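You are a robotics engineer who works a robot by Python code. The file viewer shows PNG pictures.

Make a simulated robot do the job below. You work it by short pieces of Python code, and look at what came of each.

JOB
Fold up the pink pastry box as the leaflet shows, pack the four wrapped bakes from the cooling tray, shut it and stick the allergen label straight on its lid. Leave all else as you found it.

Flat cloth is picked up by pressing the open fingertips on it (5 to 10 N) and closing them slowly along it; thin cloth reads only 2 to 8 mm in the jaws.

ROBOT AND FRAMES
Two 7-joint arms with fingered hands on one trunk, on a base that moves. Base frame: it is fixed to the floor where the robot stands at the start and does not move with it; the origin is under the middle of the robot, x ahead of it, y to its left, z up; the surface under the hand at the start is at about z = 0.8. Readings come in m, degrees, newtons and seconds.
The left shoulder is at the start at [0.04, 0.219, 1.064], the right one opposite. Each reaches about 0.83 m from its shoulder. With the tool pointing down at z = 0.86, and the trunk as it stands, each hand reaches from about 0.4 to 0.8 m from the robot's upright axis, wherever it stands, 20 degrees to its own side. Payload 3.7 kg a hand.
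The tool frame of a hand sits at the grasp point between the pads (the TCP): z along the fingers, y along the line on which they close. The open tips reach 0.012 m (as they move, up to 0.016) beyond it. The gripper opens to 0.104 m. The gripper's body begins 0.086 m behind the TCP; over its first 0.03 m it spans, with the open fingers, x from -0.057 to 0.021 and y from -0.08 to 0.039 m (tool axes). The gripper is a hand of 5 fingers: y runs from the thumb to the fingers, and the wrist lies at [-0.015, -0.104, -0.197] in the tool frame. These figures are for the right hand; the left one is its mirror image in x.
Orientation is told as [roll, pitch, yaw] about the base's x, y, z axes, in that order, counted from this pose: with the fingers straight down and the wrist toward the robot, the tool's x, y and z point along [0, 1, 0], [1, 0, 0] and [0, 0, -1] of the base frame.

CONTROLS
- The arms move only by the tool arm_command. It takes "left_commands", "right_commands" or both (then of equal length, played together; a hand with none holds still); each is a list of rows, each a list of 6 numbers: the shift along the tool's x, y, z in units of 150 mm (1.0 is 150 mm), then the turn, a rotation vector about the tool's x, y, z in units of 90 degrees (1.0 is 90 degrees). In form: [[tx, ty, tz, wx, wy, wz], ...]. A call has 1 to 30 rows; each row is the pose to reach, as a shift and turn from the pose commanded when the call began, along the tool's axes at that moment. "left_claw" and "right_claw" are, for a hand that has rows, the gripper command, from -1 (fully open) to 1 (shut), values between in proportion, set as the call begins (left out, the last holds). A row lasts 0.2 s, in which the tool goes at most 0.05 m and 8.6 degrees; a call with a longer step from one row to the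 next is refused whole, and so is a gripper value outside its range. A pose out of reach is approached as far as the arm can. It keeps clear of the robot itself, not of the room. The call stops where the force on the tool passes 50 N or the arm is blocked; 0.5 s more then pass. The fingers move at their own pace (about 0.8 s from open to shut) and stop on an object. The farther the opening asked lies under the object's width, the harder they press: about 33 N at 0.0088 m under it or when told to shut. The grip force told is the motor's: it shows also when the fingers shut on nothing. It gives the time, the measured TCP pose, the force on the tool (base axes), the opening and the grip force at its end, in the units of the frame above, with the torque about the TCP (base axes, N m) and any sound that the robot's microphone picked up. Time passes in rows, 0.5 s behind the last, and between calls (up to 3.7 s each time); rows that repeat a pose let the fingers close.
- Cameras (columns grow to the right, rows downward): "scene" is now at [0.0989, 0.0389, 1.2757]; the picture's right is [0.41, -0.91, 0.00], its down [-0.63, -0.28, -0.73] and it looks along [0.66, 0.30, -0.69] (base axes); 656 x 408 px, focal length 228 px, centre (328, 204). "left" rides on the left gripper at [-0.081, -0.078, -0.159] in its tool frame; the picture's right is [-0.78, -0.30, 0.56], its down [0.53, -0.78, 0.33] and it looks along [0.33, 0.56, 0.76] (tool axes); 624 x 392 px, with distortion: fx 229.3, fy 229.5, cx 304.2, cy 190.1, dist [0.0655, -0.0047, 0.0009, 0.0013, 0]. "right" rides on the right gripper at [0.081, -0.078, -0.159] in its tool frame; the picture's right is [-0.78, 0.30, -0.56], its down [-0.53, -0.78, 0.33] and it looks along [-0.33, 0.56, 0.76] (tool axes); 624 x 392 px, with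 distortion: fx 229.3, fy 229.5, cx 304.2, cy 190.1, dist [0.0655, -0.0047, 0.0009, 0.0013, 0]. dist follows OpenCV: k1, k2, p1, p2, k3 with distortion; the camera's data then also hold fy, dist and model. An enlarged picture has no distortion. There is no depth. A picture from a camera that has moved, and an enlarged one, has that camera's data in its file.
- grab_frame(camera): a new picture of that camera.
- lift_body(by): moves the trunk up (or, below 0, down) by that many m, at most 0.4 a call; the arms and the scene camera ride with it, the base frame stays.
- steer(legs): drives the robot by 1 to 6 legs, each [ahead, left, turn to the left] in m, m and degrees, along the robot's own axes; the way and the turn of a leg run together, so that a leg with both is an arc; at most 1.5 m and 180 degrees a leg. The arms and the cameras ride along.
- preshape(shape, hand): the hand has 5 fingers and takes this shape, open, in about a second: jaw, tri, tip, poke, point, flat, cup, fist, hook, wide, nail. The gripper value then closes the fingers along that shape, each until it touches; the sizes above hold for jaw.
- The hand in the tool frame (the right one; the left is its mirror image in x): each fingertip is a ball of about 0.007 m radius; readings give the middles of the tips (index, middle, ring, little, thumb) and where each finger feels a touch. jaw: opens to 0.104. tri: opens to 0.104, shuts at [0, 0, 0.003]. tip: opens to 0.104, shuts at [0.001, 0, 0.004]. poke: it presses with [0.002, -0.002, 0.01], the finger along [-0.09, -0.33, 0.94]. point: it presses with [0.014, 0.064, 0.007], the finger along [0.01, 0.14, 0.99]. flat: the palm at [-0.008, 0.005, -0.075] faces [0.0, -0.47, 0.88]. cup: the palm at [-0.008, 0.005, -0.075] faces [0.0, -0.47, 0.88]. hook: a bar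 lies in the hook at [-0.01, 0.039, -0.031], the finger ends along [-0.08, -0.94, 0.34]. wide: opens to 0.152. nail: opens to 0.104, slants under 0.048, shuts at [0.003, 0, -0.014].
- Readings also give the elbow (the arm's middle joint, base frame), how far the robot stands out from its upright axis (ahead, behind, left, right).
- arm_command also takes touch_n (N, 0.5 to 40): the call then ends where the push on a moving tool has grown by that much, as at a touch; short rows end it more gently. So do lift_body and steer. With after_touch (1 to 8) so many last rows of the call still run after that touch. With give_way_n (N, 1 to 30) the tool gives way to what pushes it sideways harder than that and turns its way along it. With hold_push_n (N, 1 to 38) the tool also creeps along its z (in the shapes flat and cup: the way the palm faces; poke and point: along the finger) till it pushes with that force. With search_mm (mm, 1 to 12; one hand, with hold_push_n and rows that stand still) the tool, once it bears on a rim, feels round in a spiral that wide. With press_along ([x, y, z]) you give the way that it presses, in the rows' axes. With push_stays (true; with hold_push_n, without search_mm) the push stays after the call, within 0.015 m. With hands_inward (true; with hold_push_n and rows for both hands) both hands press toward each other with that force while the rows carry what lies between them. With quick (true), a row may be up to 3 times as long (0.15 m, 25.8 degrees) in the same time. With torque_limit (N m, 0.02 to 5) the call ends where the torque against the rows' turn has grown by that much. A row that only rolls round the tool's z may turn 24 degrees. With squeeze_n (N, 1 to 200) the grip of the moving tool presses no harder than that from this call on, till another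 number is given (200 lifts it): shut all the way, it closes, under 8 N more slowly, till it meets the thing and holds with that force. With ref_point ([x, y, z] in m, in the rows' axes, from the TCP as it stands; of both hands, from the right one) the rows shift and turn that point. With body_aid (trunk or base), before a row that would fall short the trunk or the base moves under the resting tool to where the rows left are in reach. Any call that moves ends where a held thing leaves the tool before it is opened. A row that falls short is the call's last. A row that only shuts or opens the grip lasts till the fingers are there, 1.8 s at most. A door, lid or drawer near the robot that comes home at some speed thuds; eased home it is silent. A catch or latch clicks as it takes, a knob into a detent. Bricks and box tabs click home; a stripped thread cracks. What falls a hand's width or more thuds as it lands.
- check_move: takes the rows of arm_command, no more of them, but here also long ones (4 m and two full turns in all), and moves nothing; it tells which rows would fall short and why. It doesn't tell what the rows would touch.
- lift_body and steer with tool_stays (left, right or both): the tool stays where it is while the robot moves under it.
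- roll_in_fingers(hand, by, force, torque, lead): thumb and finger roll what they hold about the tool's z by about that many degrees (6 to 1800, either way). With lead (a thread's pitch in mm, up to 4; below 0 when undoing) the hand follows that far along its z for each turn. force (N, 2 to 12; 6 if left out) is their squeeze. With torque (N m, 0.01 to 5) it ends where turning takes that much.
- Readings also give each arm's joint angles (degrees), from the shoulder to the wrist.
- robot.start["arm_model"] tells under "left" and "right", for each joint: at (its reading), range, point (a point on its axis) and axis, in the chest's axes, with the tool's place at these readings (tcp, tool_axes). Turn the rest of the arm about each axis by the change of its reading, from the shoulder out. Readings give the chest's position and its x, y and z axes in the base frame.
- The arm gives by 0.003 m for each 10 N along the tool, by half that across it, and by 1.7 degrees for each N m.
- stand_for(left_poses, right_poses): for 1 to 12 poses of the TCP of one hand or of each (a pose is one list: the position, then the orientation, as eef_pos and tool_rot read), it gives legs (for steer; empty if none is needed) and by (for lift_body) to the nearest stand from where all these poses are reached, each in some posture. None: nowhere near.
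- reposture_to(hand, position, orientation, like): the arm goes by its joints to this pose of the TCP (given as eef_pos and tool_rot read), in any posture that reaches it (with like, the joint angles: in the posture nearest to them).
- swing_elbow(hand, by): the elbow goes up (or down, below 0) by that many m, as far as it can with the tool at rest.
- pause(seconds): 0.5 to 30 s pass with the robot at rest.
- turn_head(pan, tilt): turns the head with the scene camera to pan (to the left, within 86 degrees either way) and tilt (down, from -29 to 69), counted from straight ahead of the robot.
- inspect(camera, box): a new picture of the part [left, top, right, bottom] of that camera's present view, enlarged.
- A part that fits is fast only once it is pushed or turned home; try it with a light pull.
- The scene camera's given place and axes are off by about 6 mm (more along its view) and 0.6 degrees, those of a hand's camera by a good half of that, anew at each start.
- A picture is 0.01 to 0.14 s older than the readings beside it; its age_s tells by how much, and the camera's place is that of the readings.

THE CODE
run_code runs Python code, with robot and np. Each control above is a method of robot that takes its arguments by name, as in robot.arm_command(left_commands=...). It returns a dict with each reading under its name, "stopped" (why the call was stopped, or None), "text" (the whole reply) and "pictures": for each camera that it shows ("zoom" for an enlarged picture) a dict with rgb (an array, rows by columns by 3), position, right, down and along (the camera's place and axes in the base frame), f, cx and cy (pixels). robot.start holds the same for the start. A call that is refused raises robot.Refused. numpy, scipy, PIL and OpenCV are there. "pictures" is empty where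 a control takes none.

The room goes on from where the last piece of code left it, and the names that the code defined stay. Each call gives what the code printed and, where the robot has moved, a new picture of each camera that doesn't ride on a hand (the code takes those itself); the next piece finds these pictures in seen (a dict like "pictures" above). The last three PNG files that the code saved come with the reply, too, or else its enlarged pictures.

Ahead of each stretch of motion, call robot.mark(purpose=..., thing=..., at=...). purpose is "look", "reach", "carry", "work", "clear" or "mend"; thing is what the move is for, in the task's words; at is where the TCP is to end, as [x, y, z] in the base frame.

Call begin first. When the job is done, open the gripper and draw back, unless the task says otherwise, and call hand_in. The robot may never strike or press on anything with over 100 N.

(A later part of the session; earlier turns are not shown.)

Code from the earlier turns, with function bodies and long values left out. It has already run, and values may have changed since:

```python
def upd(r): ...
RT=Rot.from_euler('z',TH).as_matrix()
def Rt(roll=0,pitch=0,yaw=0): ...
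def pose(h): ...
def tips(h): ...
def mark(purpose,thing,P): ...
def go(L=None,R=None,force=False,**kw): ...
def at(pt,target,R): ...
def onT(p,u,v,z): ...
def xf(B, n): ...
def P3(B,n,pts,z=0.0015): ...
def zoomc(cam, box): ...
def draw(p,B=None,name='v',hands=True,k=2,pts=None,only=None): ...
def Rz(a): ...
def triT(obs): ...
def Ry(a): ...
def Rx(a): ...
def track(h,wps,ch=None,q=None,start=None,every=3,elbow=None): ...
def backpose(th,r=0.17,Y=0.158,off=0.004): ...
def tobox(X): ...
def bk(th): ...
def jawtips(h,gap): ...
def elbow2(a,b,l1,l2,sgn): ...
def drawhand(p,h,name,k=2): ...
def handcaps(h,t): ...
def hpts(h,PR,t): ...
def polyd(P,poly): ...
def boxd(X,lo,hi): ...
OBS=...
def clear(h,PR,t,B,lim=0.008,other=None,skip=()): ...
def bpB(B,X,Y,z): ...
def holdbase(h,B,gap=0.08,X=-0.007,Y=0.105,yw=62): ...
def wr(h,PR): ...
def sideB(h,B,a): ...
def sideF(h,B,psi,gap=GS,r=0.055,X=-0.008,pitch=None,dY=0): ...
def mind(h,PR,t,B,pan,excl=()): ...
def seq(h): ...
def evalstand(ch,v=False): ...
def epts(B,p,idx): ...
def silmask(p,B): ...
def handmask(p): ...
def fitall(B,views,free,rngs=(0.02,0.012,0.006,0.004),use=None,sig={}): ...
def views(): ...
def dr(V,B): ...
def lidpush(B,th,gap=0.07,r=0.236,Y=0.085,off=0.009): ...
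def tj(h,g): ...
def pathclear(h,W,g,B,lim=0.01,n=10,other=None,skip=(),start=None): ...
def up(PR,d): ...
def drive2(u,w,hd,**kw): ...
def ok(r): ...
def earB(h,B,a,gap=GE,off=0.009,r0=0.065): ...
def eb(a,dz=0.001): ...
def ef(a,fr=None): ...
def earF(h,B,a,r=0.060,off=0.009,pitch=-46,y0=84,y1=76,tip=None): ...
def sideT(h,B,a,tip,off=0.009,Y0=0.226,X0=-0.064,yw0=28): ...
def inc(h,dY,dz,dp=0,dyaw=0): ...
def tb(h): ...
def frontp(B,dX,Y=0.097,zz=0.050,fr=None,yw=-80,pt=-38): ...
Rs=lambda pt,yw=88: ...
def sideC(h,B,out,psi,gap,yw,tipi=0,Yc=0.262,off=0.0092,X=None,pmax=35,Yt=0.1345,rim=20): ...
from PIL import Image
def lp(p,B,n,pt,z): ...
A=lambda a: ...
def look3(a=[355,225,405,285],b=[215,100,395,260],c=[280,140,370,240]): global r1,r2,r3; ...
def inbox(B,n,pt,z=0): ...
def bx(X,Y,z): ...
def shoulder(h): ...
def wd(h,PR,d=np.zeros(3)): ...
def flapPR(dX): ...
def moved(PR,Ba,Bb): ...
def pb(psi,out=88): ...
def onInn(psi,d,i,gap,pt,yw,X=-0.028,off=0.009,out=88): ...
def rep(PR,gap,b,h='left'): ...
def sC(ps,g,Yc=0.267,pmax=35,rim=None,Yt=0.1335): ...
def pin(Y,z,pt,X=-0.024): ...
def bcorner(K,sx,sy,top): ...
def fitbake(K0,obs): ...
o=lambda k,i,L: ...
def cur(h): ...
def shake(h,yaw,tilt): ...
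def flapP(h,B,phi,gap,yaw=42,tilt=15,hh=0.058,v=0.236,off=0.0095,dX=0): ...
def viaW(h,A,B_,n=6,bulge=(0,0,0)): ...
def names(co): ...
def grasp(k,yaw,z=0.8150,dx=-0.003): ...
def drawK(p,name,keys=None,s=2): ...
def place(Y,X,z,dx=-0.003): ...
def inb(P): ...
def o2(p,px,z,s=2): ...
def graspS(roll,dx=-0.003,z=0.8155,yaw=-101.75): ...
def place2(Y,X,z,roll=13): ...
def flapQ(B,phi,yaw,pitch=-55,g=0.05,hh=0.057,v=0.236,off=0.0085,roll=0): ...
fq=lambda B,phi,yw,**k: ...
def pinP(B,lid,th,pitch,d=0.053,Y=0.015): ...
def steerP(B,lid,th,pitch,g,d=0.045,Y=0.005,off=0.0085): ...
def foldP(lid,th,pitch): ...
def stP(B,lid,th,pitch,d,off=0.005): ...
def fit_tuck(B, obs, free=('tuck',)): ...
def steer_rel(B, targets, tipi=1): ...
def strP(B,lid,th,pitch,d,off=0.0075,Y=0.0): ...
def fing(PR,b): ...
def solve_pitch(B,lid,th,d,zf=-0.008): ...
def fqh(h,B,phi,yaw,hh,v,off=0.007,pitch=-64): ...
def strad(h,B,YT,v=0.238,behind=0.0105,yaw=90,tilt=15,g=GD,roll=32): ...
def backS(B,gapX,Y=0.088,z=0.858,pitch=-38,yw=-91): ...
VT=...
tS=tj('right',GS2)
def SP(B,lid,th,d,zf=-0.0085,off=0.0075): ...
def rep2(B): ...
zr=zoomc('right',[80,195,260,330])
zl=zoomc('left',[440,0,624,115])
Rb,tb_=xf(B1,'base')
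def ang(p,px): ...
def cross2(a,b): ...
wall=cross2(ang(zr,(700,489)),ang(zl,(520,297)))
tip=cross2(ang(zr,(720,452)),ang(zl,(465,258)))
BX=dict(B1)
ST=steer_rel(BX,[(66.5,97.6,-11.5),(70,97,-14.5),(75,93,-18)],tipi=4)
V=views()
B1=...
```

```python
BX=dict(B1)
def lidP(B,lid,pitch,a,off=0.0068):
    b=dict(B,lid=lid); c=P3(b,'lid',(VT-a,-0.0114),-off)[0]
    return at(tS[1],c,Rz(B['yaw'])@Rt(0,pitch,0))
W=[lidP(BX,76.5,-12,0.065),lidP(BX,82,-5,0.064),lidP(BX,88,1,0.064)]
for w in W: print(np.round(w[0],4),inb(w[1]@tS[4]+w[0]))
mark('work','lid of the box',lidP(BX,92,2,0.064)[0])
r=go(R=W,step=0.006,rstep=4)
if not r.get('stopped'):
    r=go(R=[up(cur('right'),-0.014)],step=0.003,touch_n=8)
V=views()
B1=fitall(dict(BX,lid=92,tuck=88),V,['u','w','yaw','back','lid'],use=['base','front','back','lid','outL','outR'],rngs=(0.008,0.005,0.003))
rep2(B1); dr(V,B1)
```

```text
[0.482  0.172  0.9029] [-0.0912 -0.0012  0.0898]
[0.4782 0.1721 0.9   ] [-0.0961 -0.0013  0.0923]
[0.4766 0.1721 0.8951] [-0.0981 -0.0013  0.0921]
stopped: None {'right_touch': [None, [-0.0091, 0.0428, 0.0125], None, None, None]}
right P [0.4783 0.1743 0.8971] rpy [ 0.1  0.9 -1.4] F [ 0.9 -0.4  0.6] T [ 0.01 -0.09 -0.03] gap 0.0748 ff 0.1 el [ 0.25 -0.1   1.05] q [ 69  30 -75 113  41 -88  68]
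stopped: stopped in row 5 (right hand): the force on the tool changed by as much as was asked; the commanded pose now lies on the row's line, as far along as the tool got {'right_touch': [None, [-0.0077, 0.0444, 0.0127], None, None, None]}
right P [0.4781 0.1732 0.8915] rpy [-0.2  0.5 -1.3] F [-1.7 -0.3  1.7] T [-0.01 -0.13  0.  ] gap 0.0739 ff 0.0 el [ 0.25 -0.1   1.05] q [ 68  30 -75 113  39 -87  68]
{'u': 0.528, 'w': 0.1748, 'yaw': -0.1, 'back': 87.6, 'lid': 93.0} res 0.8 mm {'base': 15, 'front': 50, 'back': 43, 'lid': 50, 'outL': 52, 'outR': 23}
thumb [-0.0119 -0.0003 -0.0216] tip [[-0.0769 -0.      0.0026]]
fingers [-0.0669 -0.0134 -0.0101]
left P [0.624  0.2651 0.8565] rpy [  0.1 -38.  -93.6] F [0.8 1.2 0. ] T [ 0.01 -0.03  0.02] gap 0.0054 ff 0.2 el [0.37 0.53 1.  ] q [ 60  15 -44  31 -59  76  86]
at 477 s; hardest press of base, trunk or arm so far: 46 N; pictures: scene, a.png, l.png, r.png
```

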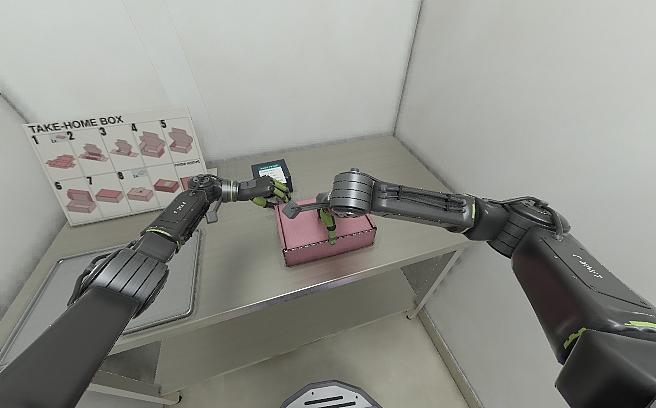

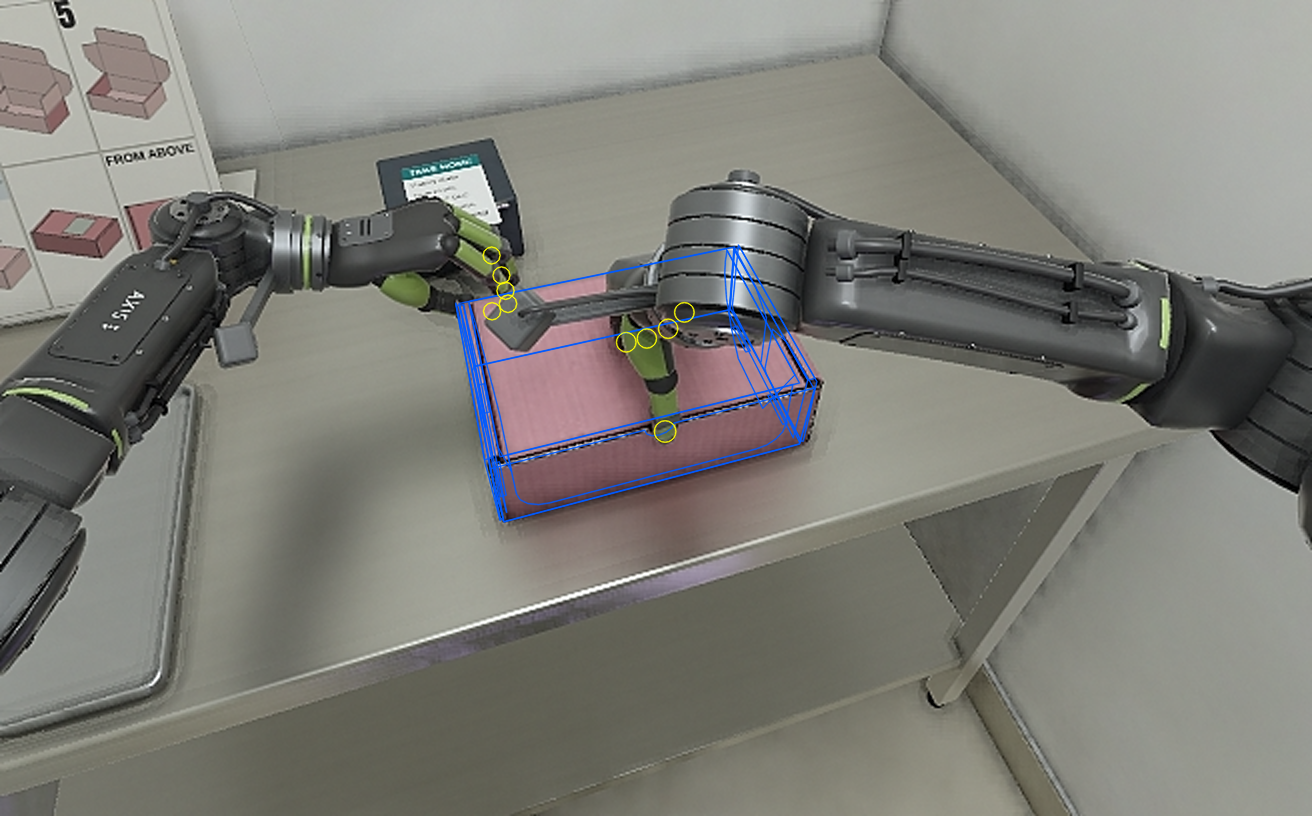

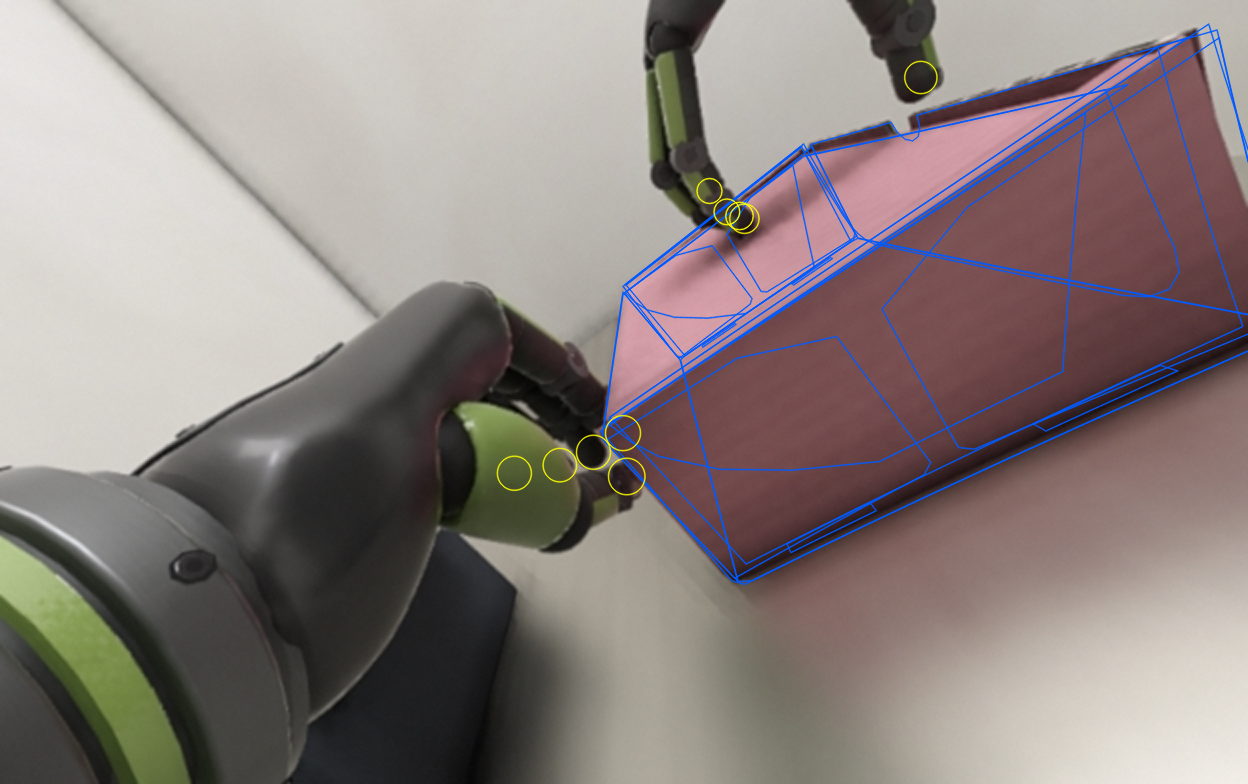

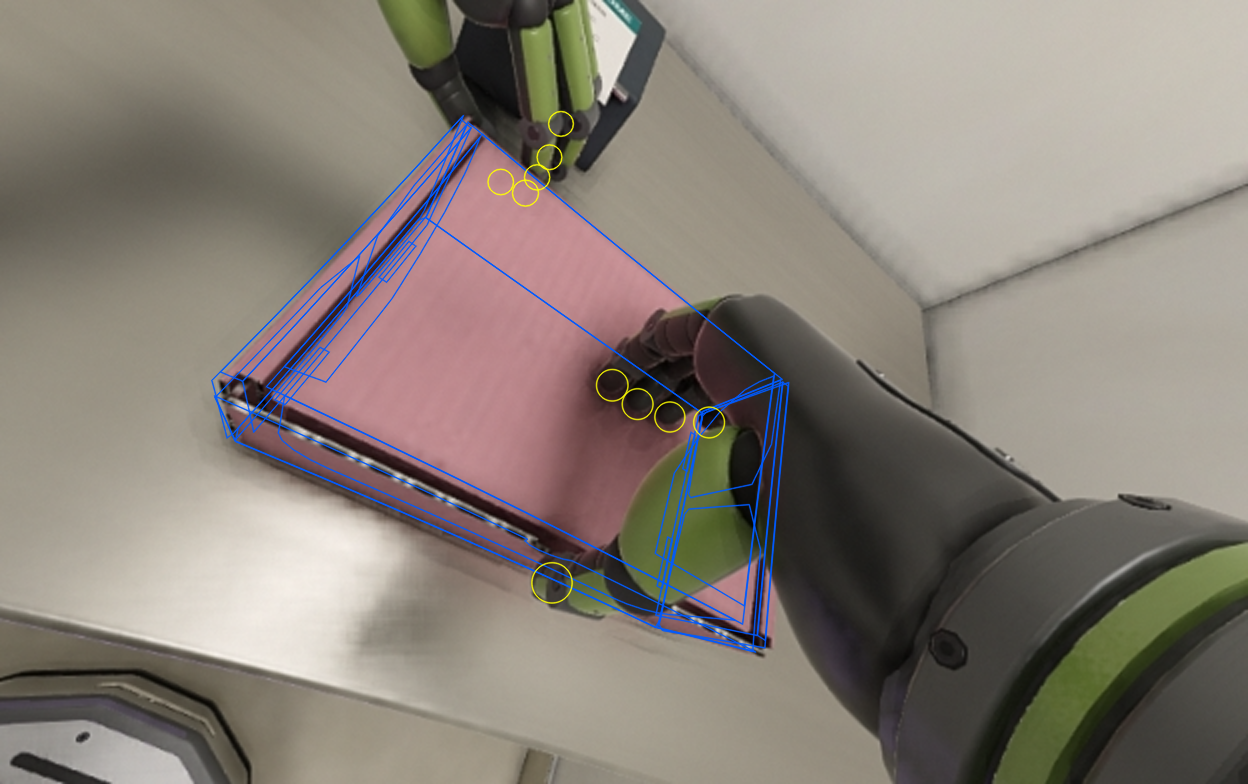

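```python
BX=dict(B1)
za=zoomc('scene',[118,158,218,218]); Image.fromarray(za['rgb']).resize((1312,816),Image.LANCZOS).save('a.png')
zb=zoomc('scene',[240,152,310,202]); Image.fromarray(zb['rgb']).resize((1312,816),Image.LANCZOS).save('l.png')
zc=zoomc('right',[220,0,350,90]); Image.fromarray(zc['rgb']).resize((1248,784),Image.LANCZOS).save('r.png')
```

```text
at 477 s; hardest press of base, trunk or arm so far: 46 N; pictures: a.png, l.png, r.png
```

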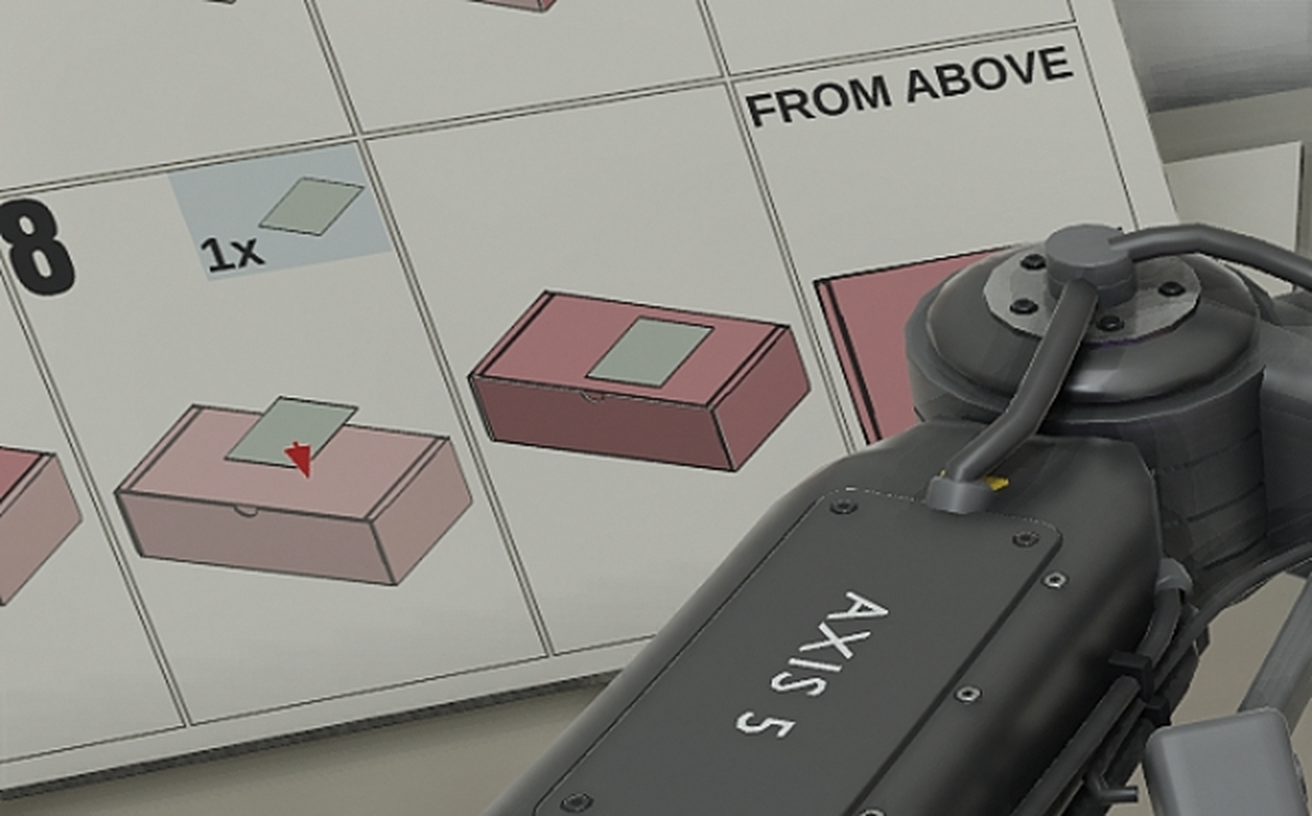

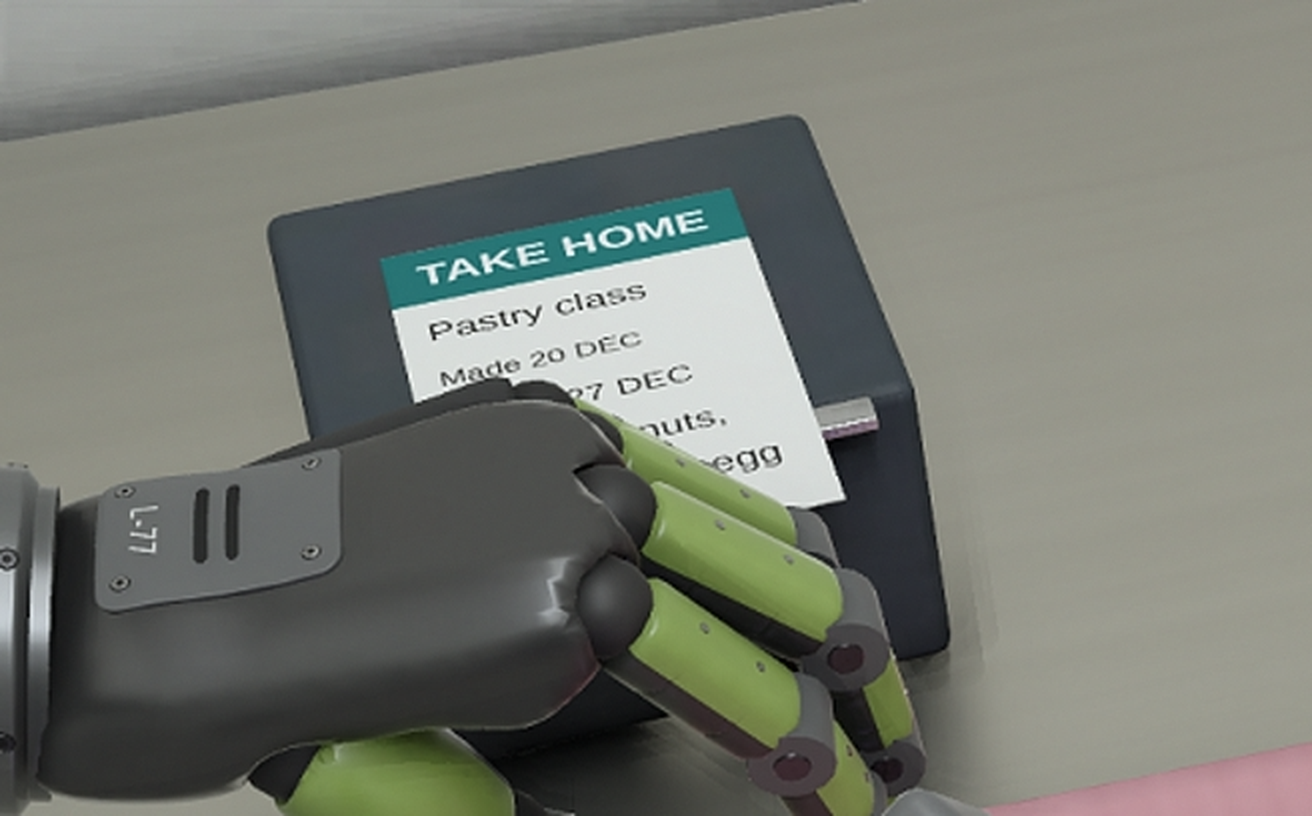

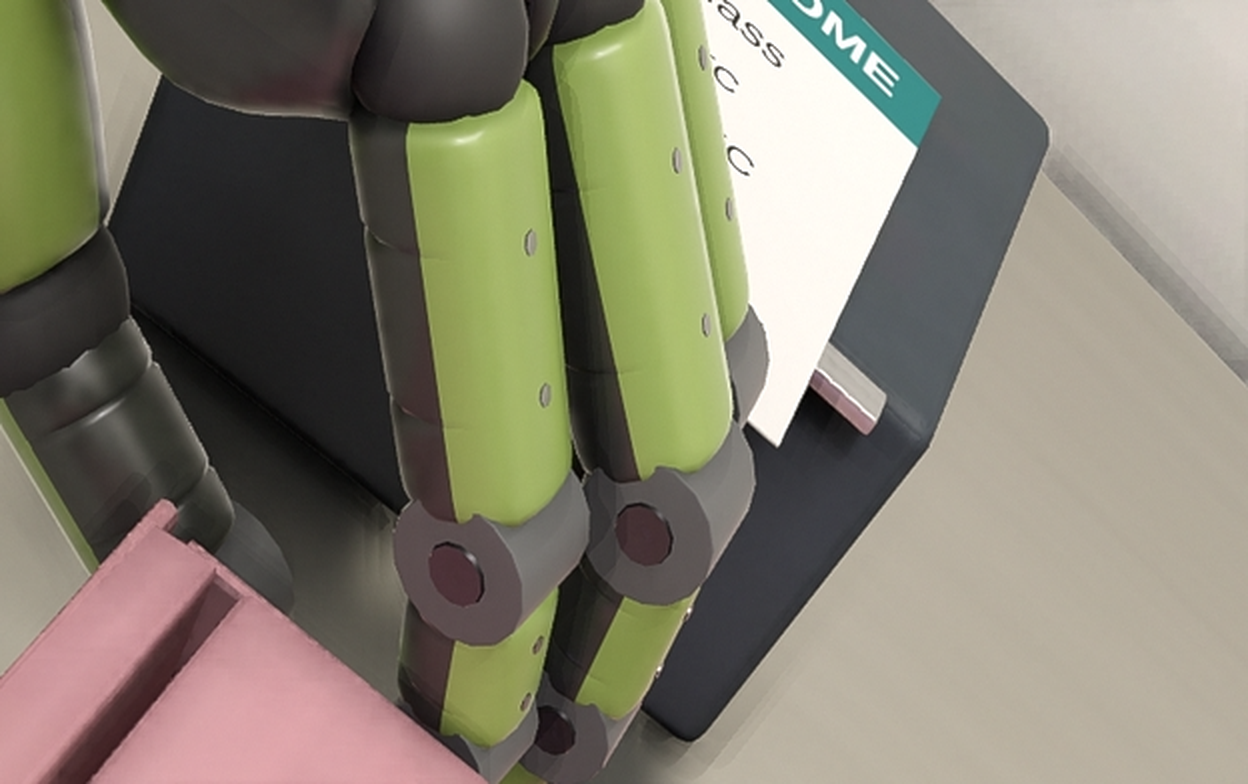

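```python
BX=dict(BX,tuck=88,flapL=92,flapR=92)
OBS['holder']=([0.722,0.22,0.8],[0.85,0.35,0.877]); OBS.pop('bakes',None)
LG=(np.array([0.711,0.301,0.879]),Rt(0,-64,-38))
hd=np.array([np.cos(np.radians(-38)),np.sin(np.radians(-38)),0])
LPRE=up(LG,-0.06*hd+[0,0.005,0.018])
for nm,PR,g in (('grasp',LG,0.022),('pre',LPRE,0.104)):
    print(nm,np.round(PR[0],3),np.round(wr('left',PR),3),wd('left',PR),clear('left',PR,tj('left',g),BX,lim=0.035))
PL0=cur('left')
WL=[up(PL0,[0.008,0.03,0.012]),(np.array([0.645,0.335,0.89]),Rt(0,-50,-68)),LPRE]
pathclear('left',WL,0.005,BX,lim=0.012,n=20)
LPL=(bpB(BX,-0.046,-0.002,0.908),Rz(BX['yaw'])@Ry(15)@Rt(0,-90,-41))
print(np.round(wr('left',LPL),3),clear('left',LPL,tj('left',0.0),BX,lim=0.02))
go(L=WL+[LG,up(LG,[-0.03,0,0.05]),up(LPL,0.04),LPL],check=True,step=0.04)
RW=(np.array([0.56,0.065,0.965]),Rt(0,-20,55))
WR=[up(cur('right'),0.035),RW]
go(R=WR,check=True)
```

```text
grasp [0.711 0.301 0.879] [0.545 0.45  0.872] 0.536 thumb2/holder:8 middle2/holder:9 index2/holder:10 ring2/holder:12 little2/holder:18 cam/outL:24 cam/rimL:25
pre [0.664 0.343 0.897] [0.498 0.492 0.89 ] 0.483 thumb2/table:35
l 0 [0.627 0.278 0.862] index2/back:0 index2/lid:0 thumb2/back:9 thumb2/earBL:9 thumb2/outL:11 thumb1/back:12 thumb1/earBL:12
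l 1 [0.631 0.29  0.867] index2/back:4 index2/lid:4 index2/flapL:8 index2/earBL:11
l 2 [0.633 0.298 0.87 ] index2/back:6 index2/lid:6 index2/earBL:8 index2/flapL:9 index2/outL:12
l 3 [0.635 0.303 0.873] index2/back:9 index2/earBL:9 index2/lid:10 index2/flapL:12 index2/outL:12
l 4 [0.636 0.308 0.875] index2/back:11 index2/earBL:11
[0.321 0.314 0.843] thenar/front:-3 thumb1/front:-2 thumb1/lid:1 thumb1/tuck:1 thumb2/lid:4 thenar/lid:6 thenar/tuck:6
20 every row is in reach
left fingertips at the last pose, as now bent (base frame): [[0.412, 0.302, 0.916], [0.418, 0.318, 0.913], [0.421, 0.334, 0.912], [0.417, 0.354, 0.914], [0.408, 0.307, 0.897]]
9 every row is in reach
right fingertips at the last pose, as now bent (base frame): [[0.523, 0.272, 0.973], [0.539, 0.267, 0.973], [0.555, 0.261, 0.976], [0.567, 0.253, 0.99], [0.503, 0.19, 0.944]]
at 477 s; hardest press of base, trunk or arm so far: 46 N; pictures: scene
```

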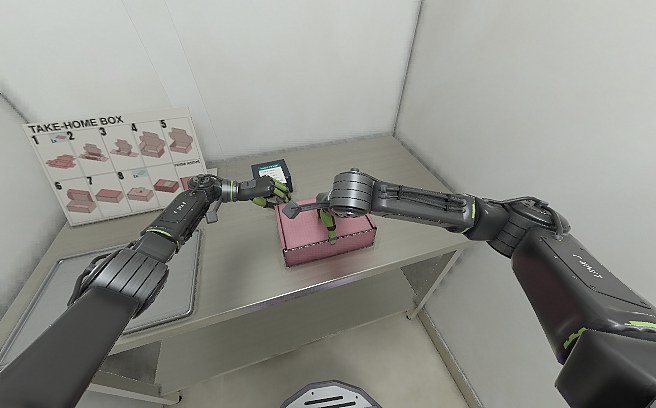

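```python
OBS['label']=([0.697,0.243,0.877],[0.82,0.326,0.881])
WL=[up(PL0,[0.004,0.04,0.014]),(np.array([0.636,0.345,0.89]),Rt(0,-50,-68)),LPRE]
pathclear('left',WL,0.005,BX,lim=0.016,n=20,skip=('back','lid','earBL','flapL','outL','rimL','innL'))
mark('clear','lid of the box',WR[0][0])
ok(go(R=WR[:1],step=0.015,quiet=True))
mark('reach','allergen label',LG[0])
ok(go(L=WL,R=WR[1:],rg=0.0,step=0.03,rstep=7.5))
V=views()
B1=fitall(BX,V,['u','w','yaw','front','back','lid'],use=['base','front','back','lid','outL','outR'],rngs=(0.008,0.005,0.003))
dr(V,B1)
```

```text
left P [0.6637 0.3419 0.8964] rpy [ -0.2 -64.2 -37.9] F [0. 0. 0.] T [ 0.01 -0.    0.01] gap 0.0054 ff 0.0 el [0.22 0.6  0.87] q [ 20  20 -16  84 -53  16  80]
right P [0.5624 0.0642 0.9624] rpy [  0.2 -20.3  55.2] F [-0.2  1.3  0.5] T [ 0.01 -0.03  0.05] gap 0.0036 ff 0.0 el [ 0.2  -0.16  1.06] q [ 66  44 -57  80 106 -56 -43]
{'u': 0.5314, 'w': 0.1709, 'yaw': -0.1, 'front': 85.4, 'back': 90.6, 'lid': 149.6} res 0.7 mm {'base': 38, 'front': 30, 'back': 85, 'lid': 82, 'outL': 45, 'outR': 43}
at 480 s; hardest press of base, trunk or arm so far: 46 N; pictures: scene, a.png, l.png, r.png
```

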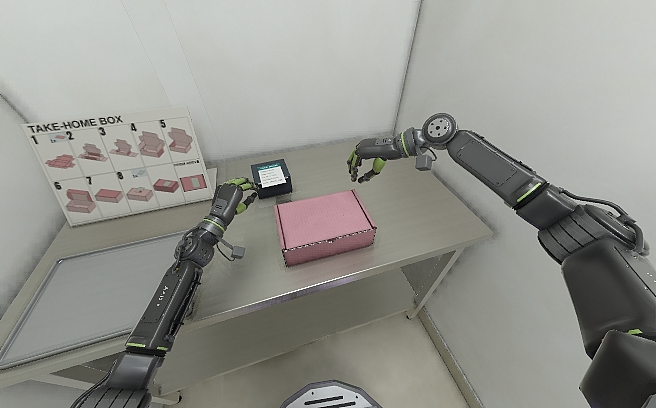

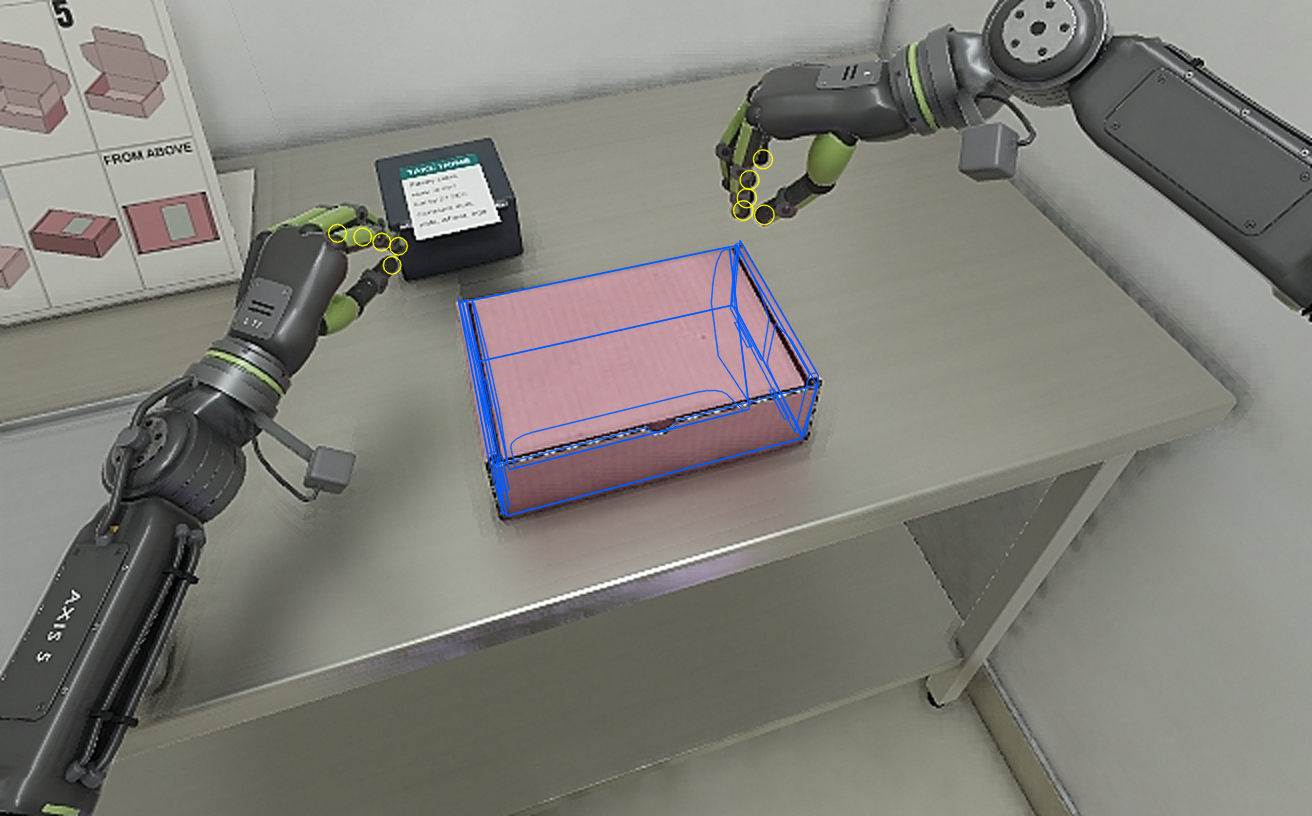

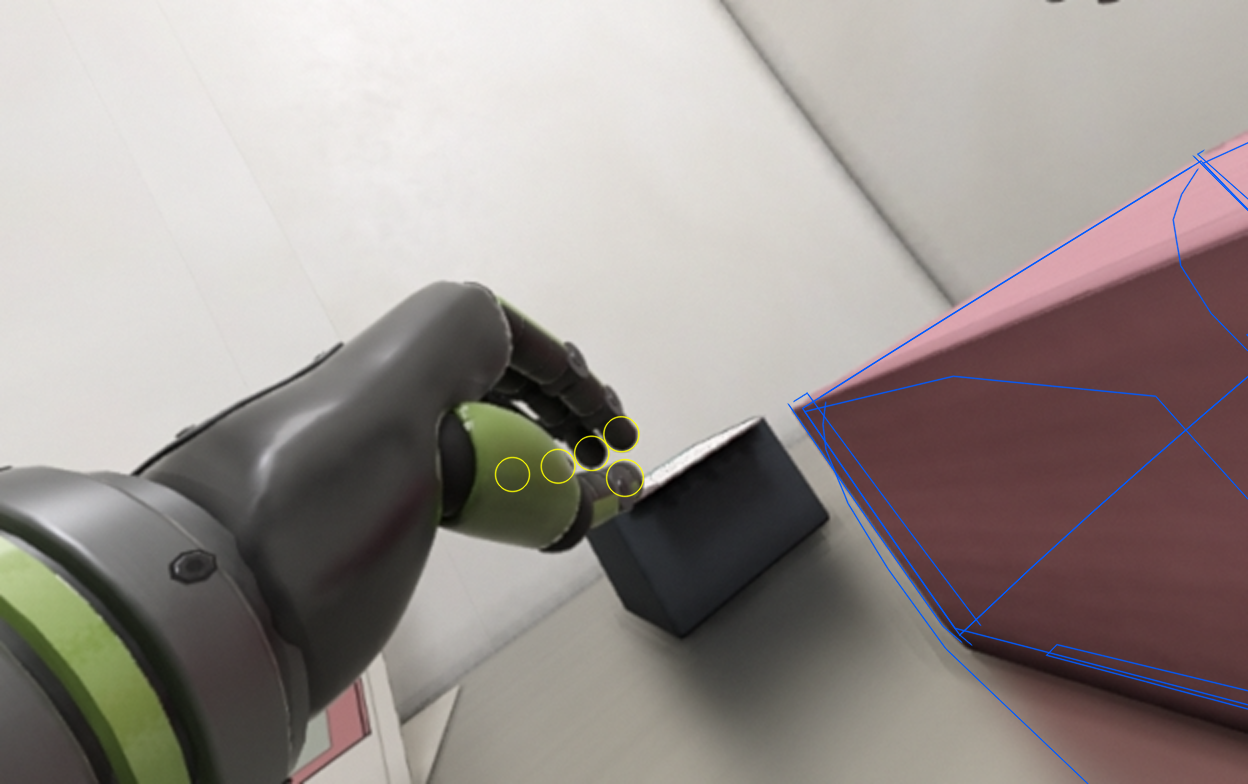

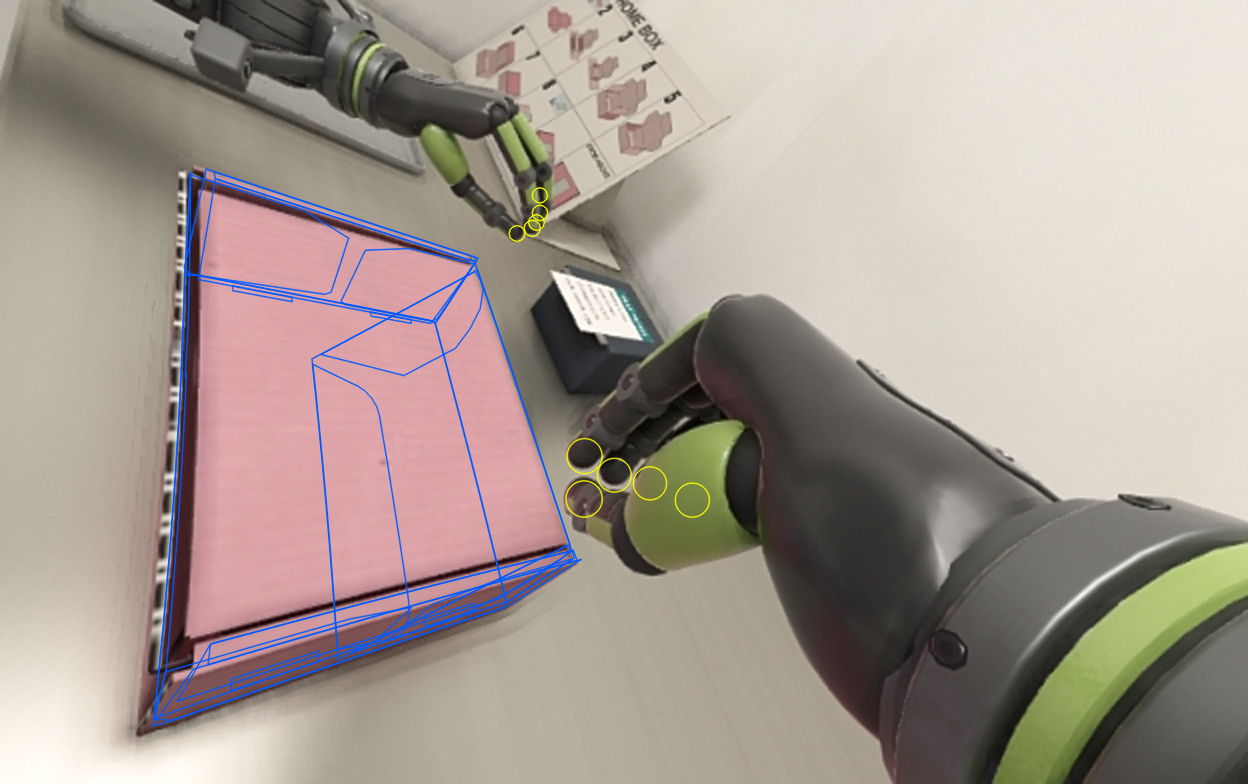

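```python
ZA=zoomc('scene',[245,155,305,195]); Image.fromarray(ZA['rgb']).resize((1312,816),Image.LANCZOS).save('a.png')
ZR=zoomc('right',[260,120,340,185]); Image.fromarray(ZR['rgb']).resize((1248,784),Image.LANCZOS).save('r.png')
ZL=zoomc('left',[295,195,400,265]); Image.fromarray(ZL['rgb']).resize((1248,784),Image.LANCZOS).save('l.png')
```

```text
at 480 s; hardest press of base, trunk or arm so far: 46 N; pictures: a.png, r.png, l.png
```

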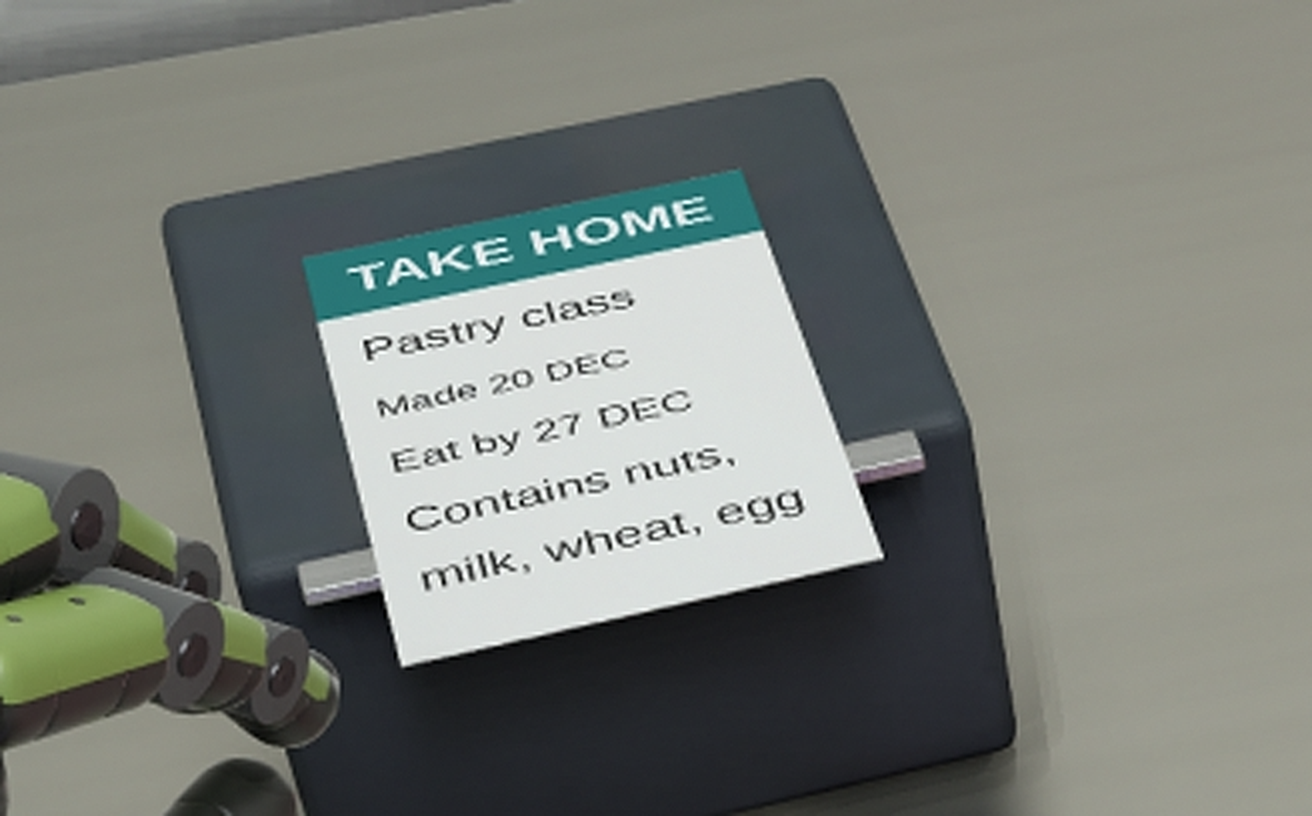

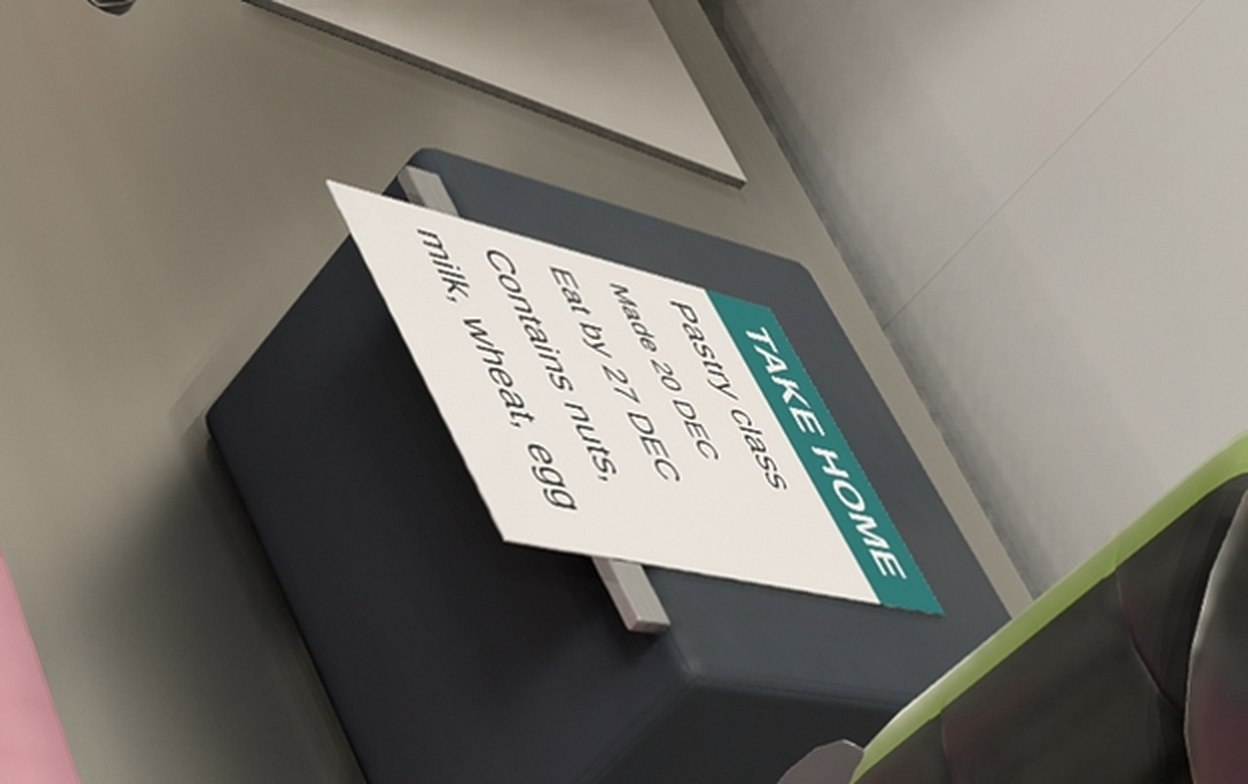

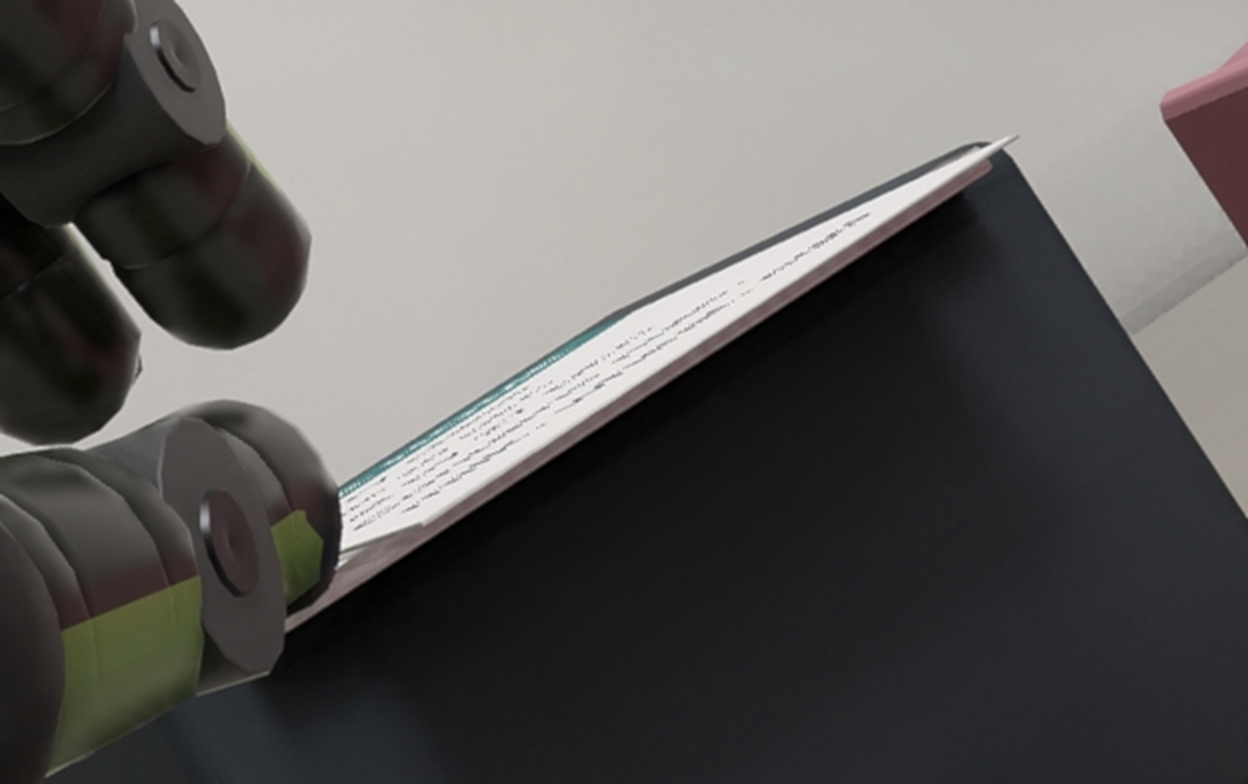

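```python
def ob(p,px):
    h_,w_=p['rgb'].shape[:2]; W_,H_=(1312,816) if w_==656 else (1248,784)
    return (p,(px[0]+0.5)*w_/W_-0.5,(px[1]+0.5)*h_/H_-0.5)
print(ZA['rgb'].shape,ZR['rgb'].shape,ZL['rgb'].shape)
LC={}
for n,obs in dict(NL=[(ZA,(403,666)),(ZR,(327,180)),(ZL,(422,523))],NR=[(ZA,(884,557)),(ZR,(504,540)),(ZL,(1018,136))],FL=[(ZA,(303,257)),(ZR,(769,307))],FR=[(ZA,(741,168)),(ZR,(944,615))],barL=[(ZA,(303,592)),(ZR,(406,168))],barR=[(ZA,(925,457)),(ZR,(636,622))]).items():
    X,e=triT([ob(*o_) for o_ in obs]); LC[n]=X; print(n,np.round(X,4),e)
print(np.linalg.norm(LC['NL']-LC['NR']),np.linalg.norm(LC['FL']-LC['FR']),np.linalg.norm(LC['NL']-LC['FL']),np.linalg.norm(LC['NR']-LC['FR']))
```

```text
(408, 656, 3) (388, 624, 3) (388, 624, 3)
NL [0.7026 0.3194 0.8748] [0.0002 0.0007 0.0008]
NR [0.7074 0.2436 0.8746] [0.0001 0.0008 0.0008]
FL [0.8151 0.3255 0.8762] [0.0003 0.0003]
FR [0.8197 0.2498 0.8761] [0.0006 0.0006]
barL [0.7269 0.333  0.8738] [0. 0.]
barR [0.7312 0.2328 0.8746] [0.0003 0.0003]
0.07587392318707246 0.07582878315554759 0.11263398964989345 0.1124788959268534
at 480 s; hardest press of base, trunk or arm so far: 46 N; pictures: none, as the robot has not moved
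```

```python
r=upd(robot.preshape(shape='tri',hand='left'))
P0,R_=pose('left'); print(np.round((tips('left')-P0)@R_,4))
LG=at([0,0,0.003],(0.7163,0.302,0.8756),Rt(0,-64,-38))
mark('reach','allergen label',LG[0])
ok(go(L=[up(LG,-0.034*hd+[0,0,0.002]),up(LG,-0.022*hd)],lg=0.024,step=0.012,hold=1))
P0,R_=pose('left'); print(np.round((tips('left')-P0)@R_,4)); print(np.round(tips('left'),4))
ZL=zoomc('left',[265,170,400,280]); draw(ZL,None,'l',pts=None)
ZR=zoomc('right',[240,100,340,185]); draw(ZR,None,'r')
```

```text
[[-0.0076  0.054   0.0043]
 [ 0.0082  0.0563  0.003 ]
 [ 0.0251 -0.0076 -0.053 ]
 [ 0.0361 -0.0092 -0.058 ]
 [-0.0004 -0.0576  0.0016]]
left P [0.6964 0.3172 0.8781] rpy [  0.9 -63.8 -39. ] F [-0.1  1.2 -1. ] T [-0.03 -0.   -0.02] gap 0.0241 ff 0.1 el [0.25 0.55 0.87] q [ 26  12 -13  70 -53  22  72]
[[-0.0083  0.0188  0.004 ]
 [ 0.0085  0.0191  0.0044]
 [ 0.0247 -0.007  -0.0556]
 [ 0.036  -0.0075 -0.0611]
 [ 0.0008 -0.0198  0.0032]]
[[0.7006 0.3032 0.8931]
 [0.7113 0.3161 0.8934]
 [0.67   0.3692 0.8965]
 [0.6729 0.3813 0.8986]
 [0.6924 0.3215 0.8589]]
at 483 s; hardest press of base, trunk or arm so far: 46 N; pictures: scene, l.png, r.png
```

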